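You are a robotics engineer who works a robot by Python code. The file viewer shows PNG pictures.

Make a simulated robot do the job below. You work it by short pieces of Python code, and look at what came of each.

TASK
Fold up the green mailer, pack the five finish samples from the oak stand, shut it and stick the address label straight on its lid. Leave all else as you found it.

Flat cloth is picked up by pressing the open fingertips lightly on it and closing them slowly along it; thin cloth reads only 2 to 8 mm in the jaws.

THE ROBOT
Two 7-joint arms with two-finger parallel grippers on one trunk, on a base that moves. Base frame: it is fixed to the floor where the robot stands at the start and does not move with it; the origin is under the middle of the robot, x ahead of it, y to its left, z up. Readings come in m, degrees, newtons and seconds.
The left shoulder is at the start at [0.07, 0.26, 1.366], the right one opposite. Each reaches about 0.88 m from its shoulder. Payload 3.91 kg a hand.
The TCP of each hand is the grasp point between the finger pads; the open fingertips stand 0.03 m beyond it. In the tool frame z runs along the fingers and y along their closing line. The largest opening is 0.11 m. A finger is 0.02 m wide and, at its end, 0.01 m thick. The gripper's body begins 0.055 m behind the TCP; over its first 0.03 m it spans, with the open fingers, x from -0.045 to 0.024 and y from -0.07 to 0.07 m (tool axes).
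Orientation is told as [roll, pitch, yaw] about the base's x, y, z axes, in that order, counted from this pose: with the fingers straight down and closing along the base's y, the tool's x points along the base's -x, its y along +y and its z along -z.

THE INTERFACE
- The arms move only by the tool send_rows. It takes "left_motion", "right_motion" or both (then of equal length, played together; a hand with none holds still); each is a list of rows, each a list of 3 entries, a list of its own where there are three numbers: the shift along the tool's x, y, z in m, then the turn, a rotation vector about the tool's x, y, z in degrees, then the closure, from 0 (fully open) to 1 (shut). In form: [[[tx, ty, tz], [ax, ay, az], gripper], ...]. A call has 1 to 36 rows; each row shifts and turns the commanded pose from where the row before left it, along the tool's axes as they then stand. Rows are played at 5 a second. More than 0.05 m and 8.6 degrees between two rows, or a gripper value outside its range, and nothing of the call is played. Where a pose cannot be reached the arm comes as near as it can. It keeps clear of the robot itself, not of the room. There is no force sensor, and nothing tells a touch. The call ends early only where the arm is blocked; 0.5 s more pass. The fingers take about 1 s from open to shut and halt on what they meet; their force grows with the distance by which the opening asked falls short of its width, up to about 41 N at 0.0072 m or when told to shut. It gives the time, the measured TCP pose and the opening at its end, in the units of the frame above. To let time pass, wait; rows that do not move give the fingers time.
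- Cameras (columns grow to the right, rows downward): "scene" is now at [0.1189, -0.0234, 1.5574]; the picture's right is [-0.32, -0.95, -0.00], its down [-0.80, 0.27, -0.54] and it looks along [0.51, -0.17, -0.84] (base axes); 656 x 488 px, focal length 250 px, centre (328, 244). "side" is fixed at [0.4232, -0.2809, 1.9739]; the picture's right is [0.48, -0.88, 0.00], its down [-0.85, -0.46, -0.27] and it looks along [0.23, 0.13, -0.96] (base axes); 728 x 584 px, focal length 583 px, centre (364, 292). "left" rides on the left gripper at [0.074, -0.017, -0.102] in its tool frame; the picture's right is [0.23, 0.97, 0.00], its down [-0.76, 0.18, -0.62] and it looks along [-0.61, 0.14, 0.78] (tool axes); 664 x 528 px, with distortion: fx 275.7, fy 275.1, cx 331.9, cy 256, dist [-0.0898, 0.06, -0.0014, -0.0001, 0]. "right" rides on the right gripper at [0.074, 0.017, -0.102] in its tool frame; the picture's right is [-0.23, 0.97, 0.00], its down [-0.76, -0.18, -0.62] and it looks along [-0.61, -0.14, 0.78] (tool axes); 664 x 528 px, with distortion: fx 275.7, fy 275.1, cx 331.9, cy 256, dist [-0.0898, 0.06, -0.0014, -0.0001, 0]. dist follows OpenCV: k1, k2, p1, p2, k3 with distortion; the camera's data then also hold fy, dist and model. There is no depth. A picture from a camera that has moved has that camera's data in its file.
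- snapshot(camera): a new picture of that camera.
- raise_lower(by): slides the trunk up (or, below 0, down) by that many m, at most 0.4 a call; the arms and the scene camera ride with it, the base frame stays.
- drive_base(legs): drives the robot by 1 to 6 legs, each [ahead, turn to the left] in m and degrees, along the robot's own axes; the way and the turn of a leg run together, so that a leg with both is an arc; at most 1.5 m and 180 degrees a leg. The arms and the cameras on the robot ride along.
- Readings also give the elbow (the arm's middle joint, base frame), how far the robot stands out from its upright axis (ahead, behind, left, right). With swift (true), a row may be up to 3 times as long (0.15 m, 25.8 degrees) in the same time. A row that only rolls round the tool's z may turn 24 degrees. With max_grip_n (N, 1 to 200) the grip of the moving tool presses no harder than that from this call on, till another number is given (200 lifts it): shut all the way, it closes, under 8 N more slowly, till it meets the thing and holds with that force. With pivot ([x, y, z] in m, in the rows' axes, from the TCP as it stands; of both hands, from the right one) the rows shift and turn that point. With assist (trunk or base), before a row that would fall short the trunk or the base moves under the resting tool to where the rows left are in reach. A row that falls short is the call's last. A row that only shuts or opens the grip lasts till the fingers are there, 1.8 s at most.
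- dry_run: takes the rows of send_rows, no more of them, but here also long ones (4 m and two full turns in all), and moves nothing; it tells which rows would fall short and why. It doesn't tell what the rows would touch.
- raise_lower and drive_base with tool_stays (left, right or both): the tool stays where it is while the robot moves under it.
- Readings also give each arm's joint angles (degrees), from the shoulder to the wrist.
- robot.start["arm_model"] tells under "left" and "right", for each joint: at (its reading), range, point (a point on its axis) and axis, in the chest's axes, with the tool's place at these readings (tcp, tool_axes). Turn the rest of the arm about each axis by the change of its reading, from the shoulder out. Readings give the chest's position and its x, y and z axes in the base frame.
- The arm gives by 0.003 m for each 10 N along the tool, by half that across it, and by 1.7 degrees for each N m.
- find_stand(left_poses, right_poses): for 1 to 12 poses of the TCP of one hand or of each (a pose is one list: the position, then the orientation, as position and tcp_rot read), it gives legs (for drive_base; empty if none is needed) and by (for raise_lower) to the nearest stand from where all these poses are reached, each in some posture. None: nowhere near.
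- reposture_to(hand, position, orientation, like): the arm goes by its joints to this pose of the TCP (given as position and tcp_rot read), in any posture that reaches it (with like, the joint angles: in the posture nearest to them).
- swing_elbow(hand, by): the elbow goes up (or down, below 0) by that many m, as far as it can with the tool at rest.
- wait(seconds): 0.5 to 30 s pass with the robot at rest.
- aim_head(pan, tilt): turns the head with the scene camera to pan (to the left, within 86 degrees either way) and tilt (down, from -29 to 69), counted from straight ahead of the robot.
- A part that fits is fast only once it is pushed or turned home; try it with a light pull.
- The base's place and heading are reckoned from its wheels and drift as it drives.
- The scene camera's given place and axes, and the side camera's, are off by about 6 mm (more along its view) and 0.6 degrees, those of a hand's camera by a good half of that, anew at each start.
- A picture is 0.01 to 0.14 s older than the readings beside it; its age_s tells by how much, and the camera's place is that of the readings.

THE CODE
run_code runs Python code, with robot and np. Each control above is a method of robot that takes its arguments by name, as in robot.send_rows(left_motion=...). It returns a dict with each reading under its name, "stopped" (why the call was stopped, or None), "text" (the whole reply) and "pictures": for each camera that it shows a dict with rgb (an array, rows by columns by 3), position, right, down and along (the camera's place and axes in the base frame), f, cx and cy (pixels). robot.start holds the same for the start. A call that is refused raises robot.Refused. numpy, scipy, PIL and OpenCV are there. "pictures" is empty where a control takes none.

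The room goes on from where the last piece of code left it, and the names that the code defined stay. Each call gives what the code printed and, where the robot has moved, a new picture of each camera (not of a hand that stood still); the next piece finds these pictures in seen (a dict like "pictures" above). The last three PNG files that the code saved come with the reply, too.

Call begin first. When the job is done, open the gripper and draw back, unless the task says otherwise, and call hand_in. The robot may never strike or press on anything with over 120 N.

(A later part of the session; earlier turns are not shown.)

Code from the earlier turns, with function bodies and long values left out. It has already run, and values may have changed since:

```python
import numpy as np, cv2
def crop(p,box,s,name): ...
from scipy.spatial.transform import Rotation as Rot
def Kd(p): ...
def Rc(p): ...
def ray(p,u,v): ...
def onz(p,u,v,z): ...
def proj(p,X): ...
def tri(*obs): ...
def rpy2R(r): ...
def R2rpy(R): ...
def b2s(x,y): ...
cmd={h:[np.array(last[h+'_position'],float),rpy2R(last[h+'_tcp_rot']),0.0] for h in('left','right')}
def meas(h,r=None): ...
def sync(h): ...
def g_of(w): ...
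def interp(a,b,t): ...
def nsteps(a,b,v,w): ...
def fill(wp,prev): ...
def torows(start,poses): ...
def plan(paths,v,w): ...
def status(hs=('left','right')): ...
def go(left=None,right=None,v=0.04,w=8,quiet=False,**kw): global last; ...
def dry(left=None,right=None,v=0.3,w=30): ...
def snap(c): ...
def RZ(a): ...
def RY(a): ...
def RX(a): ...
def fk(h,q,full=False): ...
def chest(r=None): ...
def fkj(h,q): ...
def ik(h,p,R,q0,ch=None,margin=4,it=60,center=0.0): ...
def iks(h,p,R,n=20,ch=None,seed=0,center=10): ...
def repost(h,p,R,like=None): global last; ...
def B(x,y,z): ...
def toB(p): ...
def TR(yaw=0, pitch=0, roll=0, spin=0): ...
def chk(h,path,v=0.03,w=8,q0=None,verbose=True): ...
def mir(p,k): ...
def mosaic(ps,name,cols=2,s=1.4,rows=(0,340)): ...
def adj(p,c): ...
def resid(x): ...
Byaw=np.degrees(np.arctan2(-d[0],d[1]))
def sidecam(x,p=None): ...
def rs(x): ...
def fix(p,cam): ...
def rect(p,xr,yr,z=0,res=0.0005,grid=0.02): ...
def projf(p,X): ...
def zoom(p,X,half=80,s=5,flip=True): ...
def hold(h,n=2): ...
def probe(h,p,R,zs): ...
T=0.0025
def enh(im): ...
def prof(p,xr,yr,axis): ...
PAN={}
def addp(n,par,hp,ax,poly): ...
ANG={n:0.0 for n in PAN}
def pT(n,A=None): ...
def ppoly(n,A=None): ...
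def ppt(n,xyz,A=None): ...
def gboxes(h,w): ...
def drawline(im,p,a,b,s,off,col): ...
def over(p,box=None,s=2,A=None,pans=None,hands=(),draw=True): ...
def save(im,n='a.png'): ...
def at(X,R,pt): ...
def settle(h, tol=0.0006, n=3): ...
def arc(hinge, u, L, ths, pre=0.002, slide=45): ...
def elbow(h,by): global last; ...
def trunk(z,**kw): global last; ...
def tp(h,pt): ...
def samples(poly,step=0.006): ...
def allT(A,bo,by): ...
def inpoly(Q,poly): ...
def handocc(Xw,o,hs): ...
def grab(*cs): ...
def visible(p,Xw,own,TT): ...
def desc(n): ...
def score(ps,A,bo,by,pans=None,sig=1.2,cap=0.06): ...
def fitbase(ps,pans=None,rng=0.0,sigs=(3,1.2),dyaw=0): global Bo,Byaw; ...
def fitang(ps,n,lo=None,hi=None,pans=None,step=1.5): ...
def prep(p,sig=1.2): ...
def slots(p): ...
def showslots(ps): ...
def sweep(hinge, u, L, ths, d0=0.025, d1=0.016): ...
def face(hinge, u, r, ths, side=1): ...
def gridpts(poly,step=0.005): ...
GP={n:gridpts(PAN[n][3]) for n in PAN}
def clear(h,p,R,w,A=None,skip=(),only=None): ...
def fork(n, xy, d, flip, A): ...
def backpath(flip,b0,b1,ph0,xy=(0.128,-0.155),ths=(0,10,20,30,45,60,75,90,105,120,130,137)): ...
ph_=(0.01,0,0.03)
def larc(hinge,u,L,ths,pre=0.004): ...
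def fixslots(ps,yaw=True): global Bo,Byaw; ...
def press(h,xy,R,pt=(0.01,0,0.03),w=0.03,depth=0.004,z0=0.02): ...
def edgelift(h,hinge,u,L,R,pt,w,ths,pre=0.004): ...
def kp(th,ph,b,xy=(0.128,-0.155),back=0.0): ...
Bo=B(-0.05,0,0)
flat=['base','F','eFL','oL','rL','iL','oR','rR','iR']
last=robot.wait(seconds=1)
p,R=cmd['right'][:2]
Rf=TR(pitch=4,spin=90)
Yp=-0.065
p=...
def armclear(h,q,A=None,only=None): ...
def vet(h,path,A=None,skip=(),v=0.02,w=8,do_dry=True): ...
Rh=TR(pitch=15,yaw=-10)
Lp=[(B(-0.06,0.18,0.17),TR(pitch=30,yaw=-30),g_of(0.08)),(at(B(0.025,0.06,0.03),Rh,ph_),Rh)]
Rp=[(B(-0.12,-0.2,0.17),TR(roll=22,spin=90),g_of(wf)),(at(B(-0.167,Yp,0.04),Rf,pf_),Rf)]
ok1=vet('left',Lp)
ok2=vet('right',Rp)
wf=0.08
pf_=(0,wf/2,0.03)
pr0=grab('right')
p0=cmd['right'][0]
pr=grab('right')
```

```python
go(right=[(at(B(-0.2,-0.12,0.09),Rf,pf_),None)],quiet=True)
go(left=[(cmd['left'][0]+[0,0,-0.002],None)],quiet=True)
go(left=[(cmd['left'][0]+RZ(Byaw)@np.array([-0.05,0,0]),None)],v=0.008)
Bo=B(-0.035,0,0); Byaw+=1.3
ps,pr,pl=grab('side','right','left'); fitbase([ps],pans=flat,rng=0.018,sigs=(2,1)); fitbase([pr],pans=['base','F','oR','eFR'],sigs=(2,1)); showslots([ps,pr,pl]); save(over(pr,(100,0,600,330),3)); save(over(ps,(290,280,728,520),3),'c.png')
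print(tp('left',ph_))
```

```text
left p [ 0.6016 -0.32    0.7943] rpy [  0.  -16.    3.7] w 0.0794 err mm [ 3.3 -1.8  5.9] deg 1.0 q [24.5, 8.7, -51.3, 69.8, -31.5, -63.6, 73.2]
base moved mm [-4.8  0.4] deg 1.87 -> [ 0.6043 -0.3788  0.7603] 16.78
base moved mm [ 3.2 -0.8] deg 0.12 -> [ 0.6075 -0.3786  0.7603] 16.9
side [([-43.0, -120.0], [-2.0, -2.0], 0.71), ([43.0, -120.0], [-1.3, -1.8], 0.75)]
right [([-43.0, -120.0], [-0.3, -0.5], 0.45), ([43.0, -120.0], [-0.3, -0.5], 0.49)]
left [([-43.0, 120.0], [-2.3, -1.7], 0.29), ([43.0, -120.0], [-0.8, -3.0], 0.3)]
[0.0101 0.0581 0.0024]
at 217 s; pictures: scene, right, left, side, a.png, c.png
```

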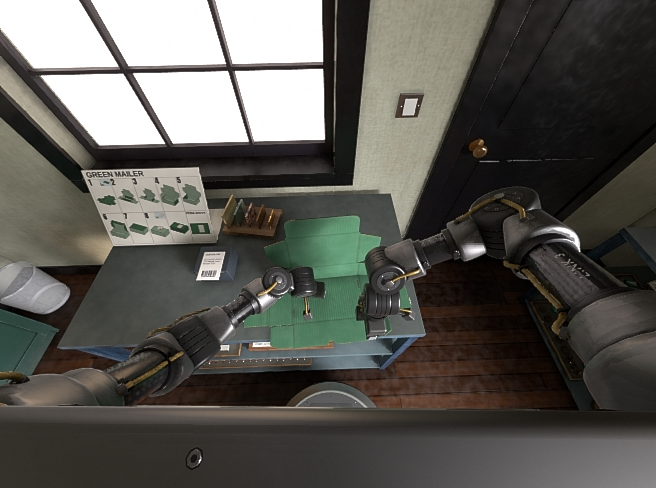

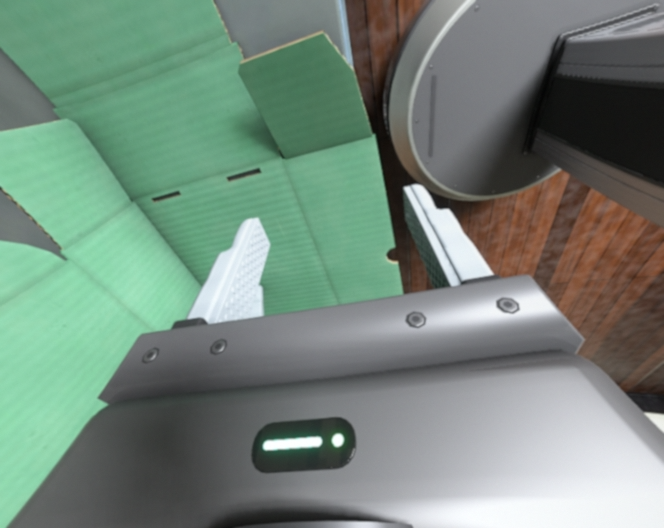

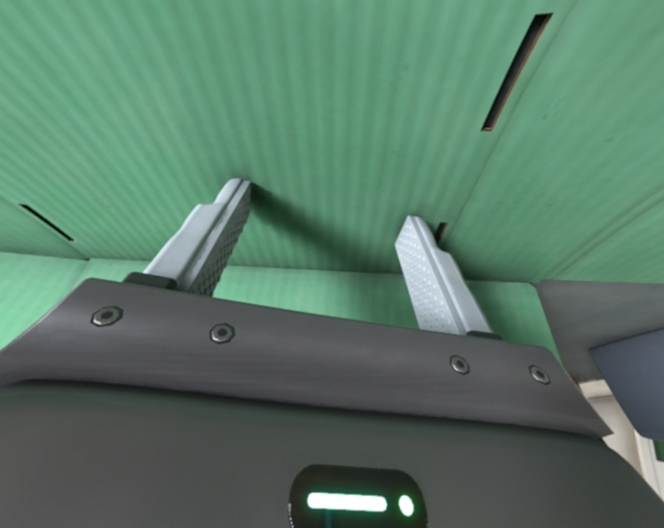

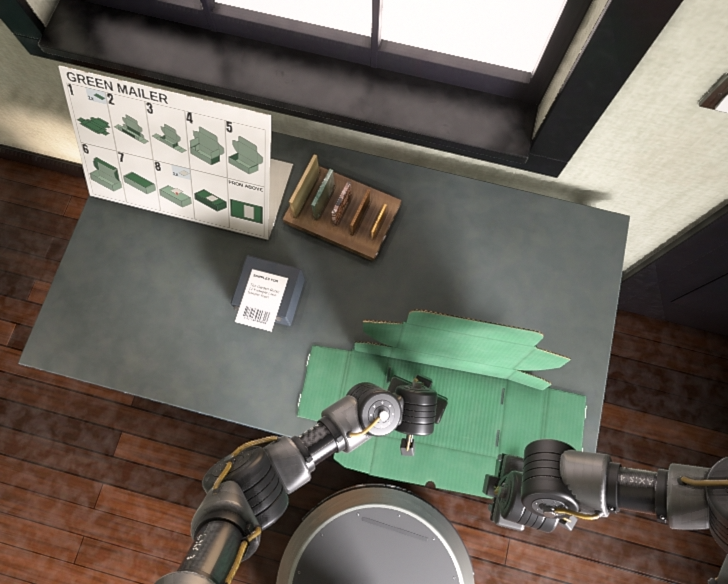

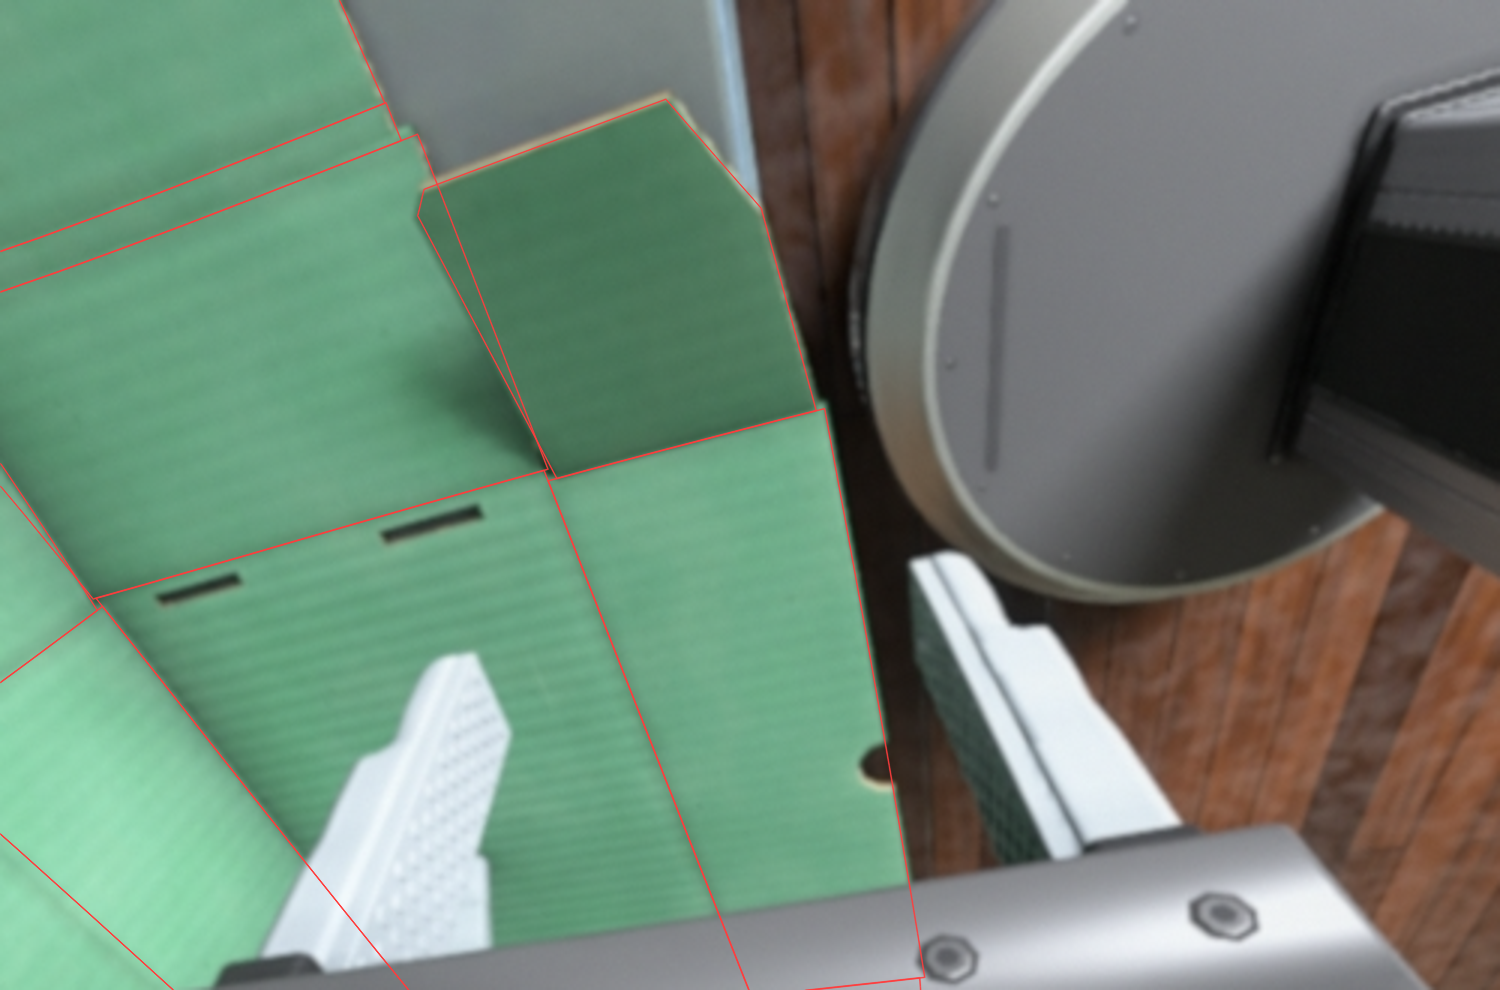

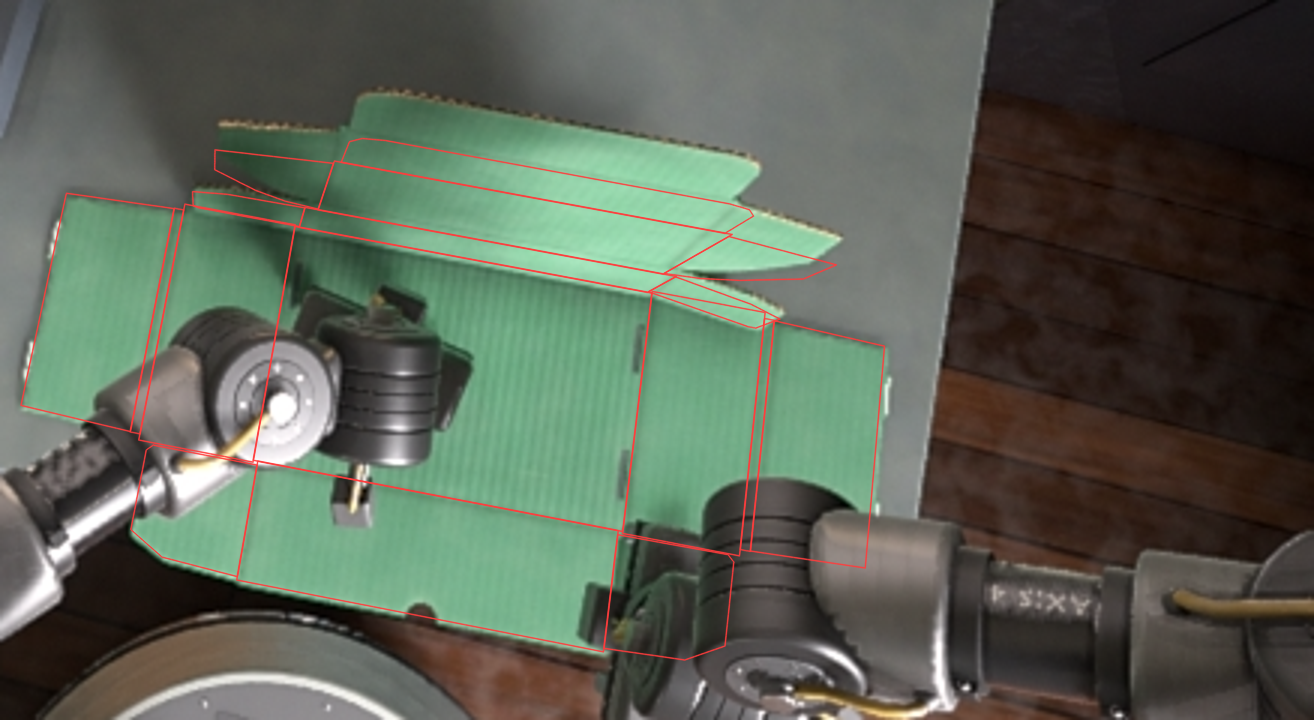

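```python
fixslots([pr])
for i in range(3):
    ps,pr=grab('side','right'); fitang([ps],'K',70,95,step=0.6); fitang([pr],'K',70,95,step=0.6)
    if i<2: last=robot.wait(seconds=5)
TAB=[np.array([0.6689,-0.3903,0.7603])+RZ(12.045)@np.array(v) for v in([-0.192,-0.298,0],[-0.205,0.48,0])]
print([toB(x) for x in TAB])
```

```text
slots 2 shift [-0.3 -0.5] 0.0 [ 0.6074 -0.3792  0.7603] 16.9
K 84.7 score 74.0 next 3.9
K 84.5 score 20.5 next 9.0
K 84.8 score 71.8 next 2.9
K 85.3 score 20.4 next 9.9
K 84.8 score 70.7 next 3.3
K 85.3 score 20.6 next 9.9
[array([-0.1609, -0.3092,  0.    ]), array([-0.1081,  0.4671,  0.    ])]
at 227 s; pictures: scene, side
```

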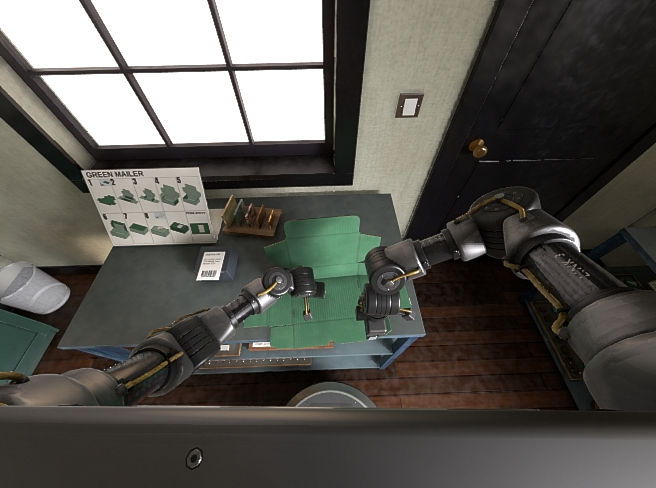

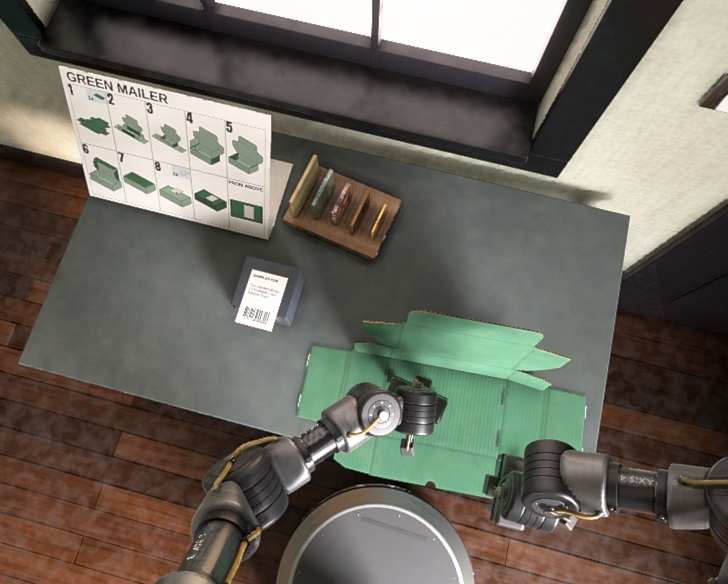

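```python
ANG['K']=85
go(left=[(cmd['left'][0]+[0,0,0.018],None)],quiet=True)
Rh=TR(pitch=15,yaw=-4); press('left',(0.028,0.06),Rh,w=0.08,depth=0.005,z0=0.014)
Rf=TR(pitch=20,spin=90); wf=0.06; d_=0.016
def fwpose(th,w=wf):
    a=np.radians(th); u=np.array([-np.cos(a),0,np.sin(a)]); n=np.array([-np.sin(a),0,-np.cos(a)]); H=np.array([-0.0813,Yp,0.00125])
    if th<=70: return at(B(*(H+u*0.0784+n*0.00125)),Rf,(0,w/2,0.03-d_)),Rf,g_of(w)
    return at(B(*(H+u*(0.0784-d_)+n*0.00125)),Rf,(0,w/2,0.03)),Rf,g_of(w)
back=RZ(Byaw)@np.array([-1.,0,0]); p0=fwpose(0)[0]
app=[(p0+back*0.012+[0,0,0.05],Rf,g_of(wf)),(p0+back*0.010,Rf)]
sw=[fwpose(t) for t in(0,4,9,15,22,30,40,50,60)]
sw2=[fwpose(t) for t in(70,80,90,100,110,120,128,136)]
vet('right',app+sw+sw2,skip=('F','table'))
print(clear('left',*meas('left'),0.08,{**ANG,'F':137},skip=('base','table'))[:3],clear('left',*meas('left'),0.08,{**ANG,'F':95},skip=('base','table'))[:3])
```

```text
press left [0.0288 0.0592 0.0035]
right n 24 ik 0.0 [ 46.  12. -87.  80. -53. -55.  39.] clear (9.7, 'base', 'tip-', 7) arm (108, 'tuck', 'j5', 23)
every row is in reach
[(17.1, 'oL', 'tip+'), (27.8, 'lid', 'block'), (28.6, 'F', 'body')] [(17.1, 'oL', 'tip+'), (23.3, 'F', 'cam'), (27.8, 'lid', 'block')]
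at 230 s; pictures: scene, left, side
```

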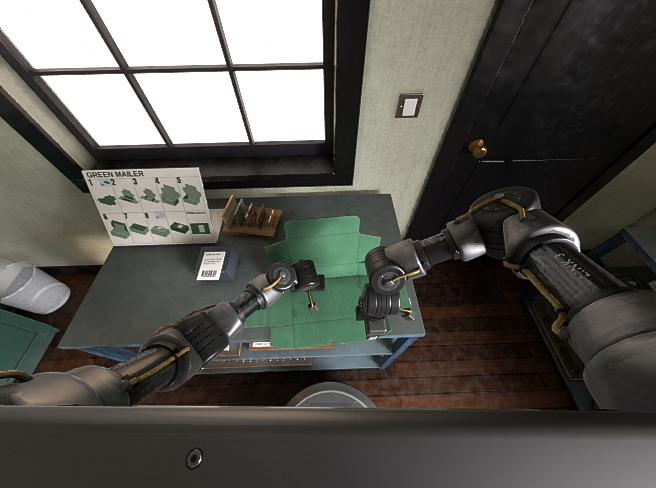

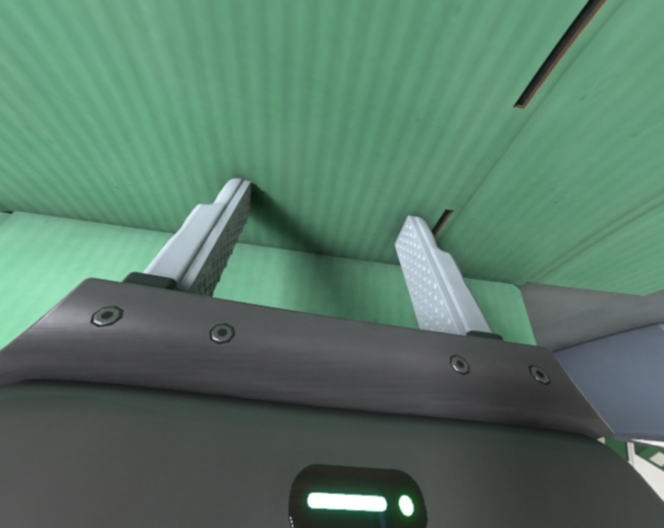

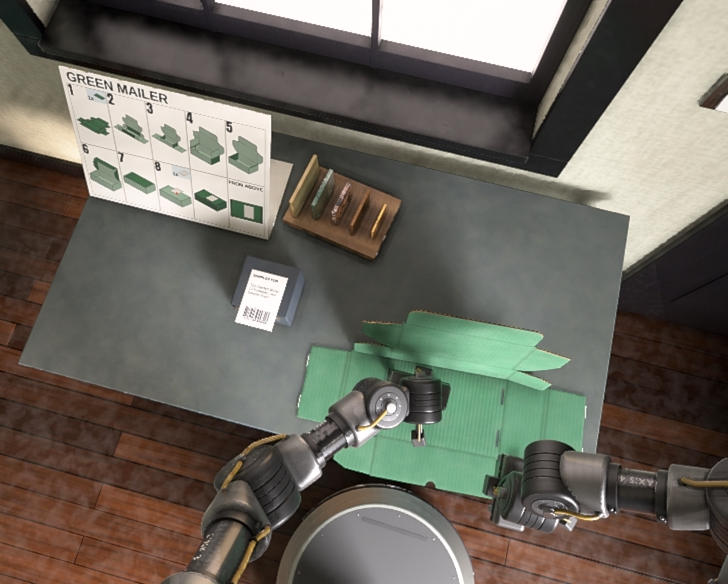

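```python
p0=fwpose(0,0.08)[0]
go(right=[(p0+back*0.012+[0,0,0.05],Rf,g_of(0.08)),(None,None,None),(p0+back*0.010,Rf)],v=0.02,quiet=True)
pr=grab('right'); showslots([pr])
go(right=[fwpose(t,0.08) for t in(0,4,9,15,22,30,40,50,60)],v=0.008)
pr2=grab('right'); showslots([pr2]); fitang([pr2],'F',0,80); save(np.hstack([over(pr,(180,0,520,330),2.6,A={**ANG,'F':0}),over(pr2,(180,0,520,330),2.6)]))
```

```text
right [([-43.0, -120.0], [0.8, 0.3], 0.34), ([43.0, -120.0], [1.5, 0.3], 0.4)]
right p [ 0.5402 -0.4667  0.8554] rpy [-19.8   0.1 107. ] w 0.0802 err mm [-1.2  0.5 -0.3] deg 0.2 q [59.2, 8.2, -114.3, 94.2, -57.0, -51.7, 74.2]
right [([-43.0, -120.0], [5.0, -1.3], 0.39), ([43.0, -120.0], [5.5, 0.3], 0.4)]
F 61.1 score 11.8 next 2.4
at 235 s; pictures: scene, right, side, a.png
```

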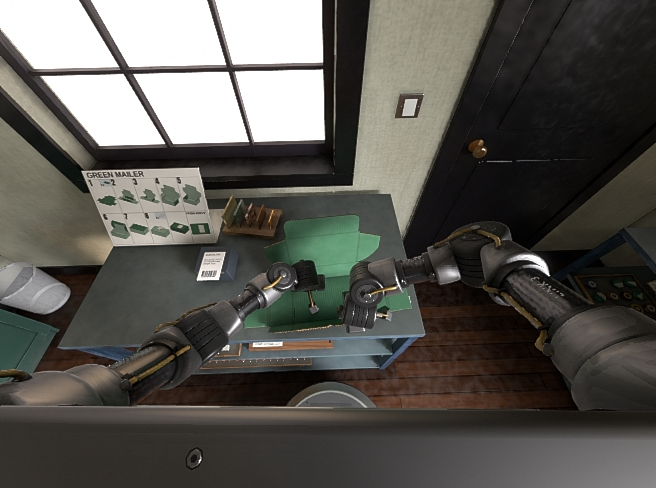

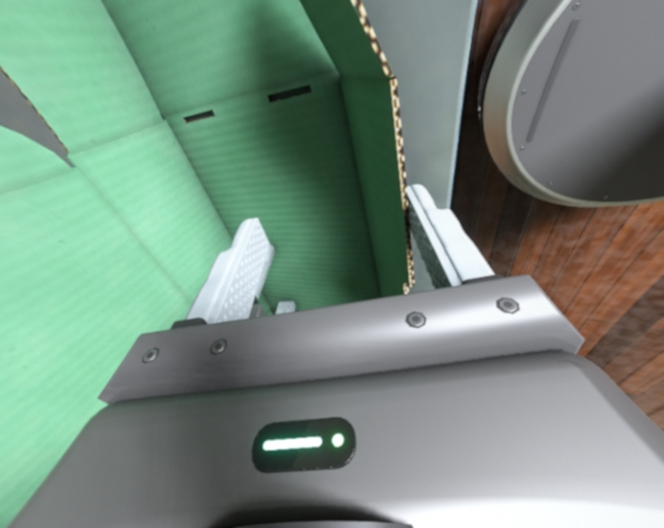

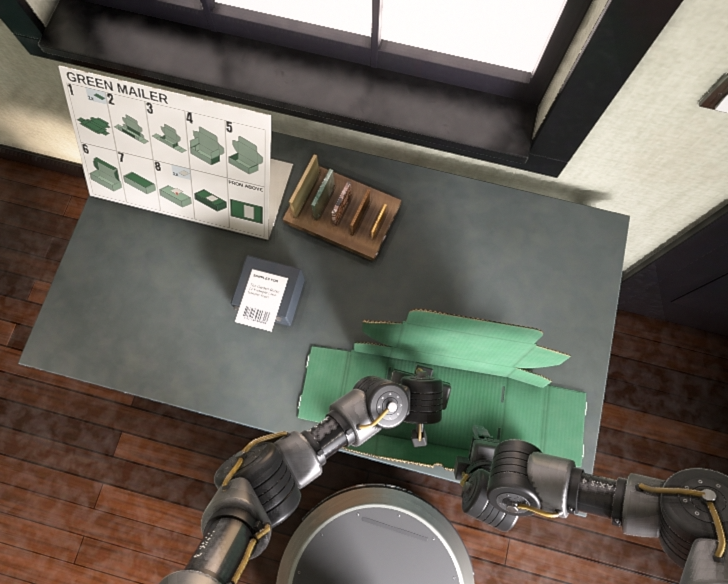

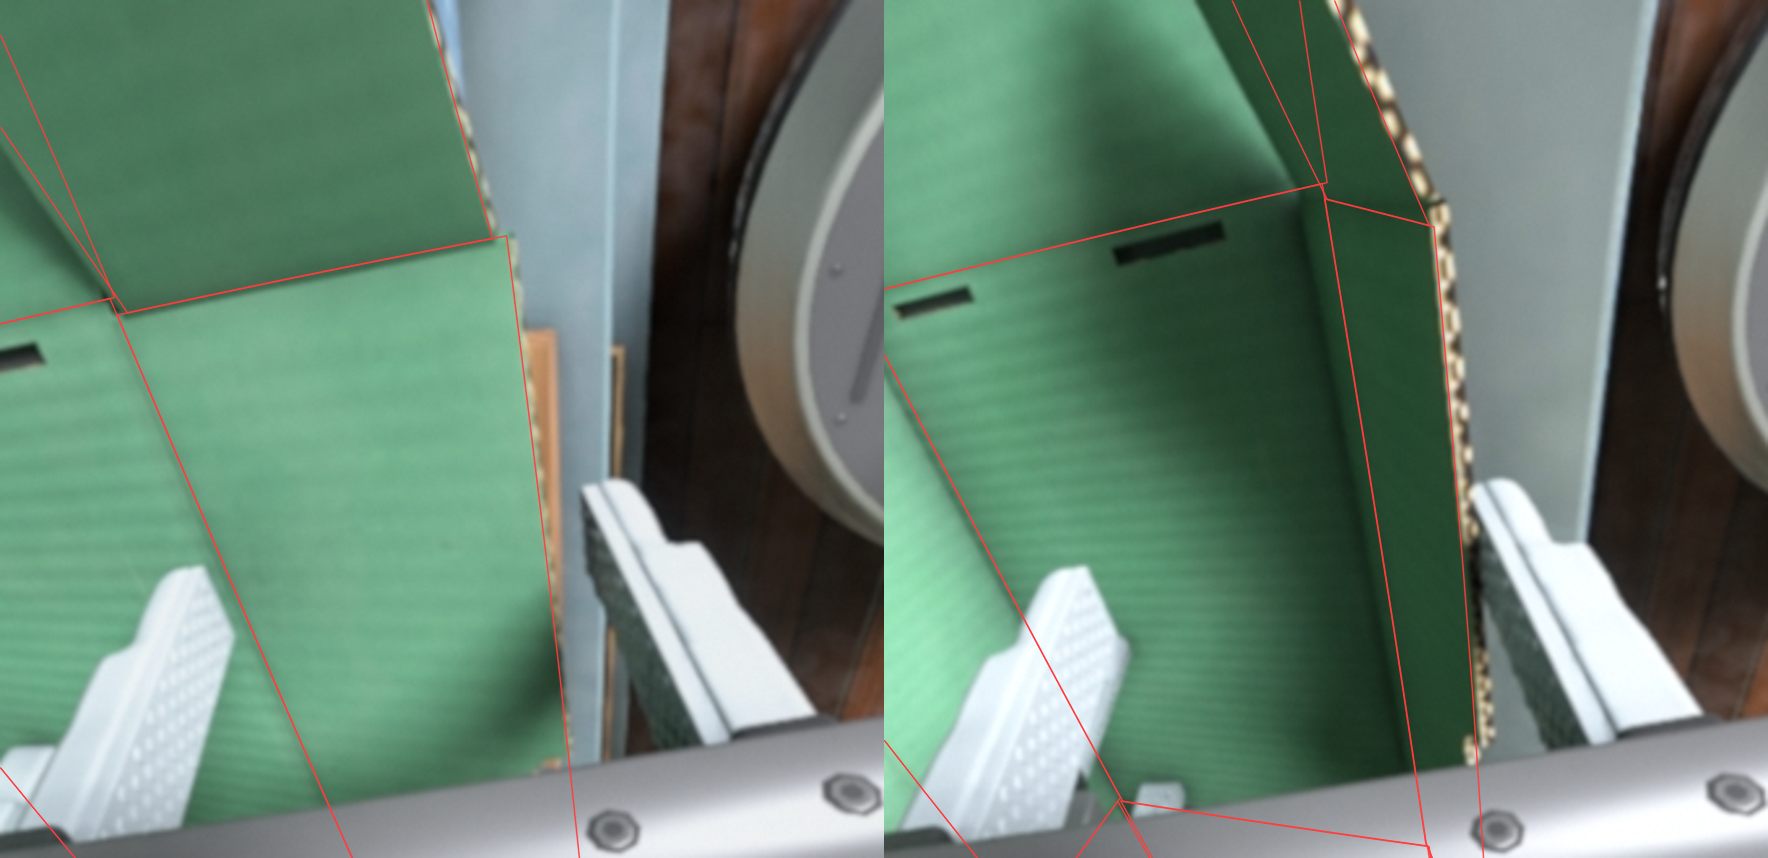

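```python
ps=grab('side'); fitbase([pr2],pans=['base','oR'],sigs=(3,1.5,1)); showslots([pr2,ps]); fitang([pr2],'F',40,80)
Rf=TR(pitch=20,spin=90)
go(right=[fwpose(t,0.06) for t in(60,70,80,90,100,110)],v=0.01)
pr=grab('right'); showslots([pr]); fixslots([pr]); fitang([pr],'F',90,130,pans=['F']); i0=over(pr,(180,0,520,330),2.6)
go(right=[fwpose(t,0.06) for t in(120,128,133,137)],v=0.008); status(['left'])
pr=grab('right'); fitang([pr],'F',110,150,pans=['F']); i1=over(pr,(180,0,520,330),2.6)
go(right=[fwpose(t,0.06) for t in(128,118,105,92,80)],v=0.01,quiet=True)
go(right=[(cmd['right'][0]+RZ(Byaw)@np.array([-0.012,0,0.04]),None)],v=0.01,quiet=True)
pr,pl,ps=grab('right','left','side'); showslots([pr,pl]); fixslots([pr]); fitang([pr],'F',60,110,pans=['F']); save(np.hstack([i0,i1])); save(over(pr,(100,0,600,330),3),'b.png')
```

```text
base moved mm [ 3.7 -0.2] deg 1.14 -> [ 0.6111 -0.3783  0.7603] 18.04
right [([-43.0, -120.0], [-1.0, 0.0], 0.37), ([43.0, -120.0], [-0.5, -0.5], 0.39)]
side [([-43.0, 120.0], [11.0, 1.3], 0.74), ([43.0, -120.0], [-3.3, -2.0], 0.79)]
F 57.2 score 30.8 next 20.8
right p [ 0.5863 -0.4517  0.8625] rpy [-19.4  -0.3 108.1] w 0.0603 err mm [-3.8  1.8  3.4] deg 0.7 q [62.6, 7.8, -113.5, 87.9, -52.8, -44.2, 66.7]
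right [([-43.0, -120.0], [11.0, -3.3], 0.61), ([43.0, -120.0], [10.0, -0.8], 0.31)]
slots 2 shift [10.5 -2. ] 0.0 [ 0.6217 -0.377   0.7603] 18.04
F 100.1 score 8.2 next -2.3
right p [ 0.6222 -0.4445  0.8448] rpy [-19.6  -0.2 108.2] w 0.0604 err mm [-1.9  0.   1.3] deg 0.5 q [62.3, 6.5, -114.1, 78.6, -47.0, -39.0, 58.6]
left p [ 0.6216 -0.3147  0.7947] rpy [ -0.3 -15.6  13.2] w 0.0792 err mm [ 3.  -1.5  5.3] deg 0.7 q [26.1, 6.3, -49.8, 65.0, -28.7, -64.6, 77.7]
F 116.4 score -2.4 next -4.8
right [([43.0, -120.0], [-10.8, -8.0], 0.92)]
left []
no slots
F 90.0 score 5.7 next 0.7
at 244 s; pictures: scene, right, side, a.png, b.png
```

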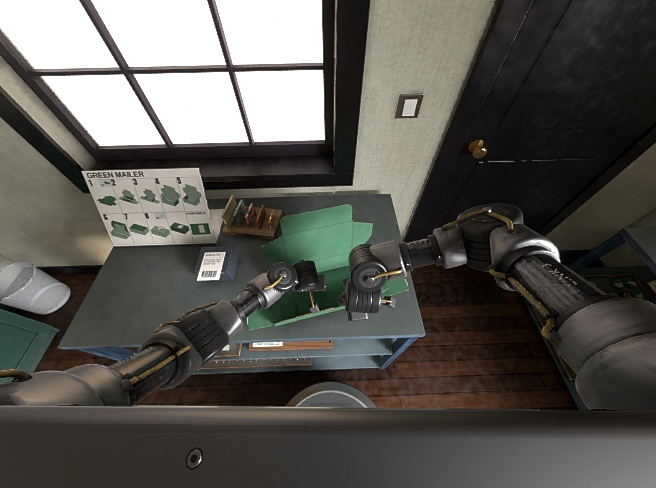

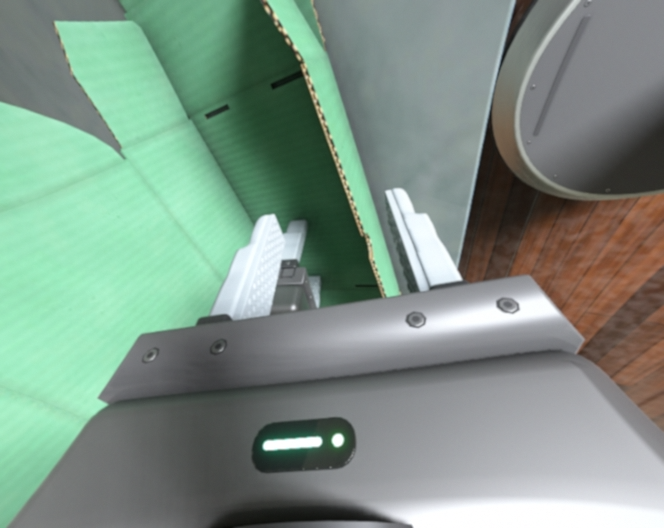

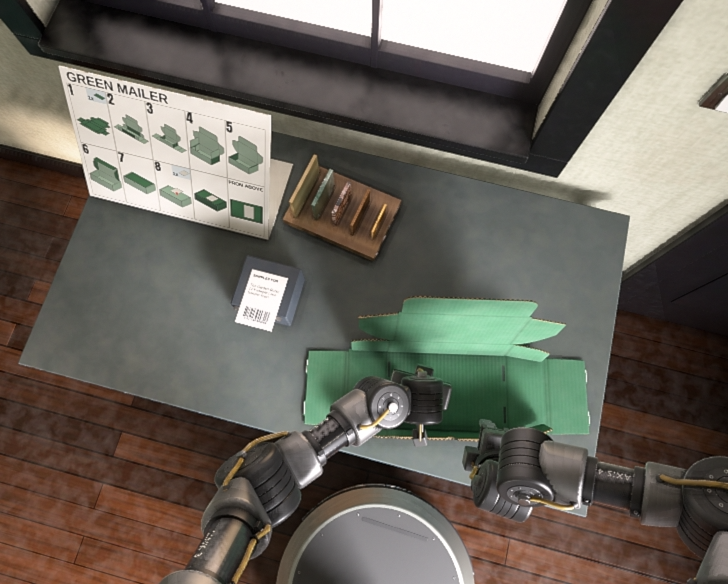

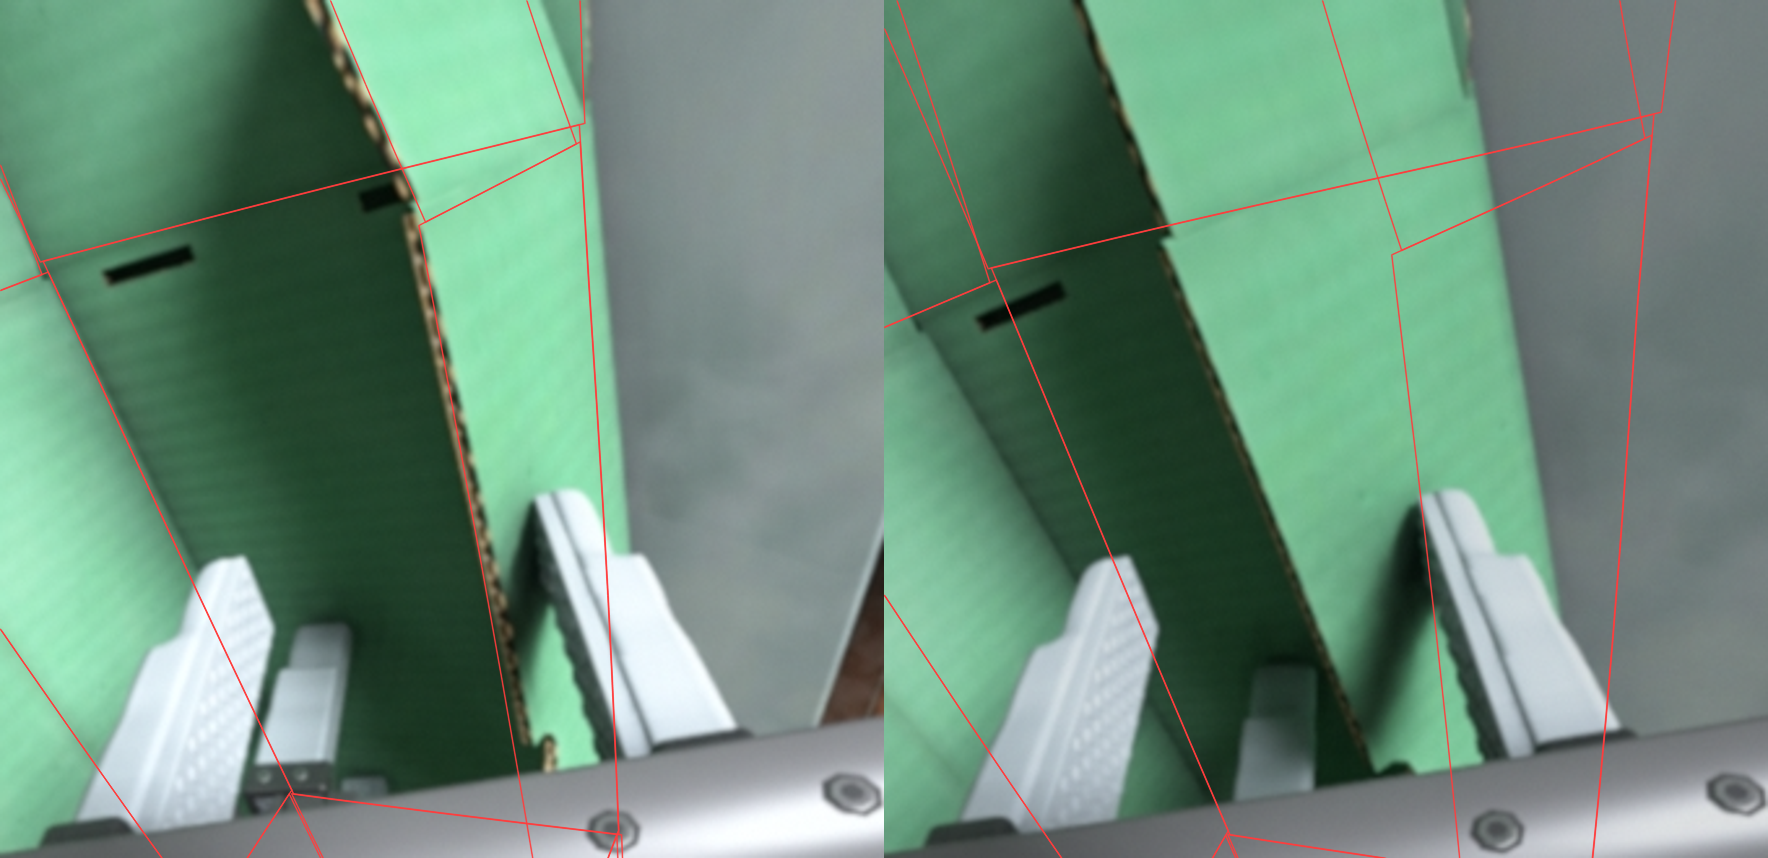

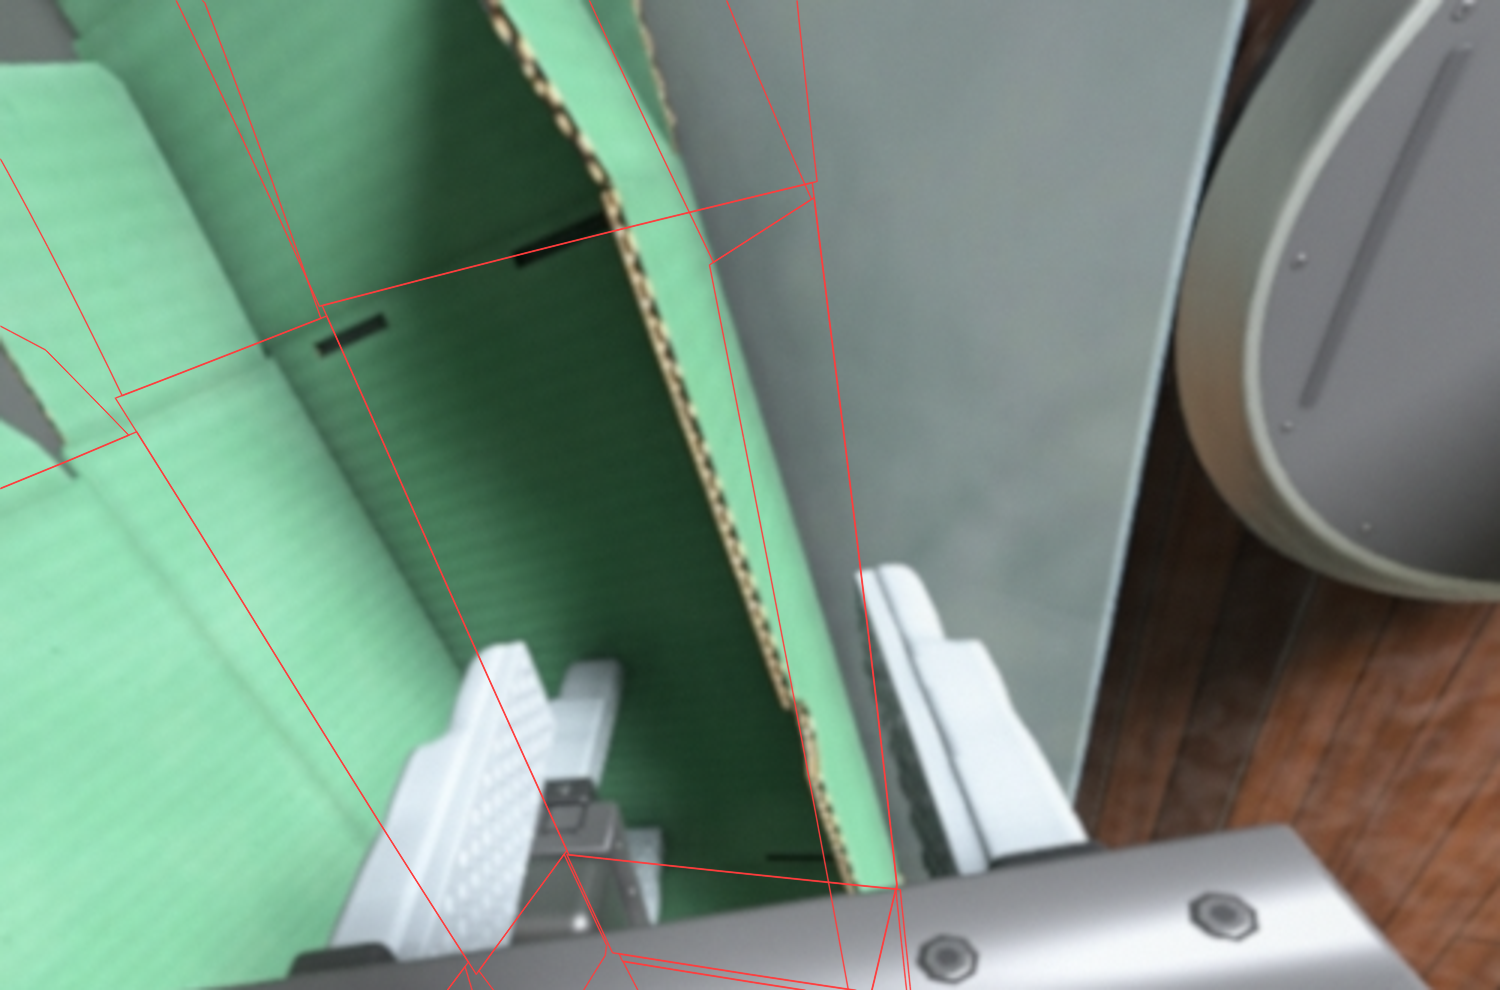

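```python
ANG['F']=75; Byaw+=9; Bo=B(0.005,-0.003,0)
side_flat=['base','oL','rL','iL','oR','rR','iR']
fitbase([ps],pans=side_flat,rng=0.018,dyaw=4,sigs=(2,1)); fitbase([pr],pans=['base','oR','K'],sigs=(2,1)); showslots([ps,pr,pl])
fitang([pr,ps,pl],'F',55,100,pans=['F','eFL']); fitang([ps],'K',70,95,step=0.6); fitang([pr,ps],'eFR',-10,40);fitang([pr,ps],'eKR',-10,40)
save(over(pr,(100,0,600,330),3),'b.png'); save(over(ps,(290,280,728,520),3),'c.png')
```

```text
base moved mm [ 8.7 -1.7] deg -1.48 -> [ 0.636  -0.375   0.7603] 25.56
base moved mm [ 1.  -0.5] deg 0.18 -> [ 0.6371 -0.3751  0.7603] 25.74
side [([43.0, -120.0], [-3.3, 0.0], 0.76)]
right [([-43.0, -120.0], [1.0, 0.0], 0.39), ([43.0, -120.0], [-0.5, -0.5], 0.45)]
left [([-43.0, 120.0], [-1.0, 1.3], 0.15), ([43.0, -120.0], [-3.0, 1.3], 0.31)]
F 79.8 score 76.2 next 57.0
K 83.5 score 89.5 next 35.7
eFR 17.8 score 13.3 next 9.5
eKR 10.2 score 25.8 next 4.0
at 244 s; pictures: b.png, c.png
```

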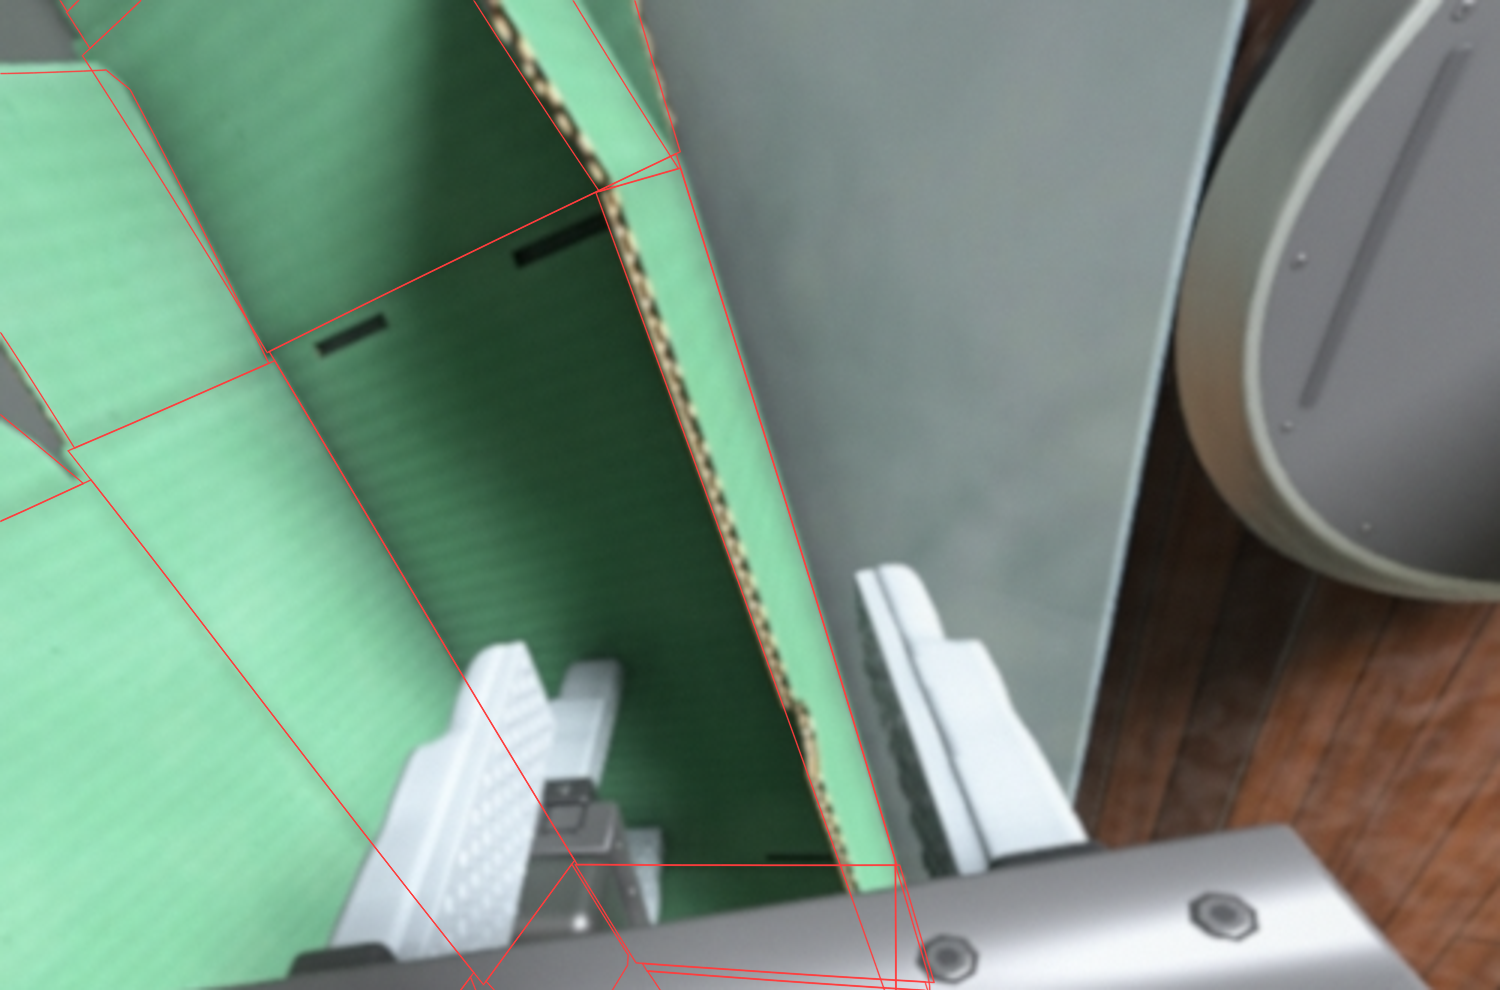

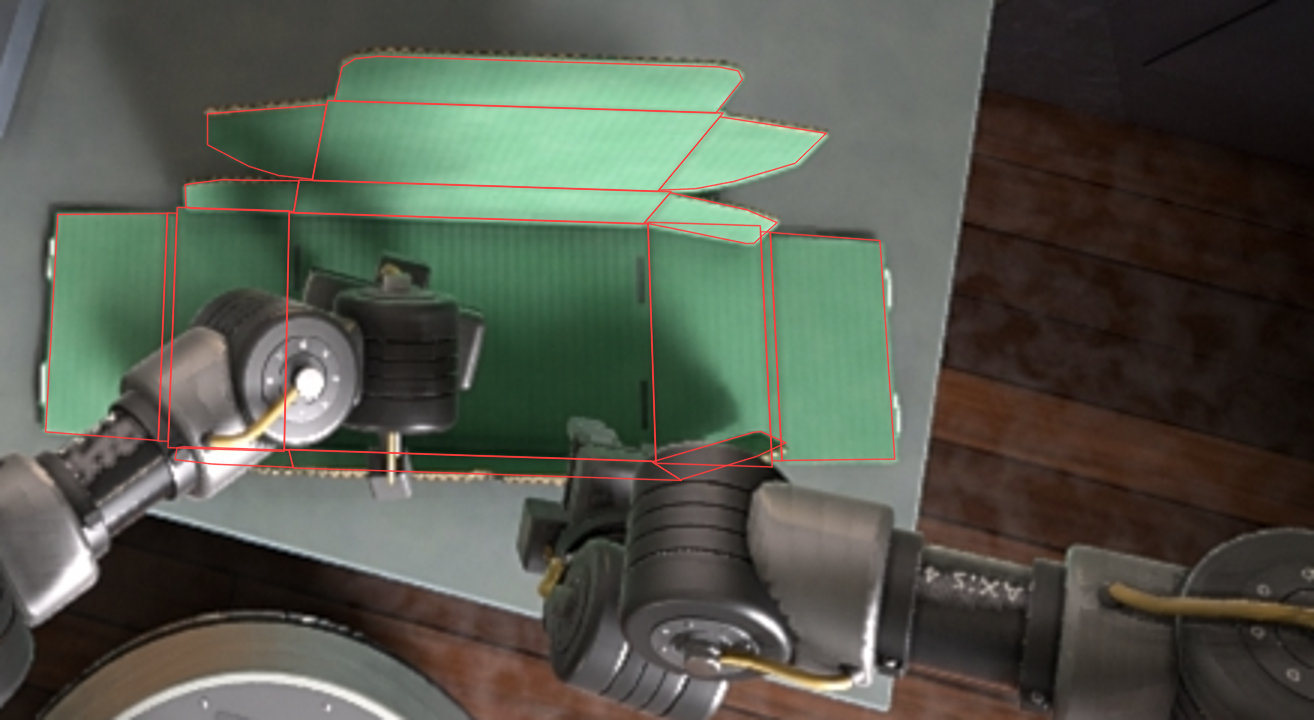

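```python
ANG['F']=78
def wallpinch(th,y=-0.06,r=0.05,b=10):
    b=np.radians(b); return fork('F',(-0.0813-r,y),(np.cos(b),np.sin(b)),-1,{**ANG,'F':th})
p,R=wallpinch(78); print(np.degrees(Rot.from_matrix(R.T@cmd['right'][1]).magnitude()))
go(right=[(p-R[:,2]*0.04,R),(p,R)],v=0.015,quiet=True)
go(right=[(None,None,1.0)])
Lp=[(cmd['left'][0]+[0,0,0.11],TR(pitch=25,yaw=-20)),(B(-0.10,0.28,0.2),TR(yaw=-65,pitch=50),0.0)]
ok=vet('left',Lp,skip=('base','table'))
if ok: go(left=Lp,v=0.03)
def slide(h,newBo,newyaw,n=8,dz=0.0,**kw):
    global Bo,Byaw
    p,R=cmd[h][:2]; pl_=toB(p); Rl=RZ(Byaw).T@R; path=[]; newBo=np.array([newBo[0],newBo[1],Bo[2]])
    for t in np.arange(1,n+1)/n:
        bo=Bo+(newBo-Bo)*t; Rz=RZ(Byaw+(newyaw-Byaw)*t); path.append((bo+Rz@pl_+[0,0,dz if t<1 else 0],Rz@Rl))
    go(**{h:path},**kw); Bo=newBo;Byaw=newyaw
slide('right',(0.652,-0.393),12.0,dz=0.001,v=0.01)
go(right=[(None,None,g_of(0.04))],quiet=True)
p,R=cmd['right'][:2]; go(right=[(p-R[:,2]*0.06,None)],v=0.02,quiet=True)
ps,pr,pl=grab('side','right','left'); fitbase([ps],pans=side_flat,sigs=(2,1)); showslots([ps,pr,pl]); fixslots([pr,pl]); fitang([pr,pl],'F',55,100,pans=['F','eFL']); fitang([ps],'K',70,95,step=0.6); save(over(ps,(290,280,728,520),3),'c.png')
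```

```text
16.288916529618742
right p [ 0.5773 -0.4772  0.841 ] rpy [-12.4 -10.1 118. ] w 0.0024 err mm [-0.  -0.9  1.6] deg 0.4 q [60.2, 17.0, -112.6, 87.7, -39.0, -29.5, 43.7]
left n 19 ik 0.0 [ -3.  64. -48. 123.  -9. -17.  40.] clear (19.5, 'oL', 'tip+', 0) arm (84, 'lid', 'j6', 0)
every row is in reach
left p [ 0.4247 -0.1682  0.9606] rpy [  0.4 -50.2 -39.7] w 0.1099 err mm [-0.8 -1.9  0.3] deg 0.4 q [-4.9, 63.1, -45.3, 123.1, -10.1, -18.0, 39.8]
right p [ 0.5692 -0.4765  0.8406] rpy [-12.6 -10.2 104.1] w 0.0024 err mm [-0.7  0.6  1.2] deg 0.6 q [57.9, 16.9, -110.2, 89.9, -41.7, -37.1, 57.9]
base moved mm [-1.3  1.3] deg -0.15 -> [ 0.6505 -0.392   0.7603] 11.85
side [([-43.0, 120.0], [0.0, 0.0], 0.55), ([43.0, 120.0], [-0.3, 0.0], 0.79), ([43.0, -120.0], [0.2, -0.3], 0.77)]
right [([-43.0, 120.0], [1.5, 0.3], 0.67), ([-43.0, -120.0], [2.3, -0.3], 0.35), ([43.0, -120.0], [2.2, -0.3], 0.4)]
left [([43.0, 120.0], [2.0, -4.0], 0.62), ([43.0, -120.0], [3.7, -10.0], 0.82)]
slots 5 shift [ 2.4 -2.8] -0.15 [ 0.6534 -0.3943  0.7603] 11.71
F 76.4 score 106.5 next 55.7
K 83.8 score 74.8 next 40.9
at 254 s; pictures: scene, right, left, side, c.png
```

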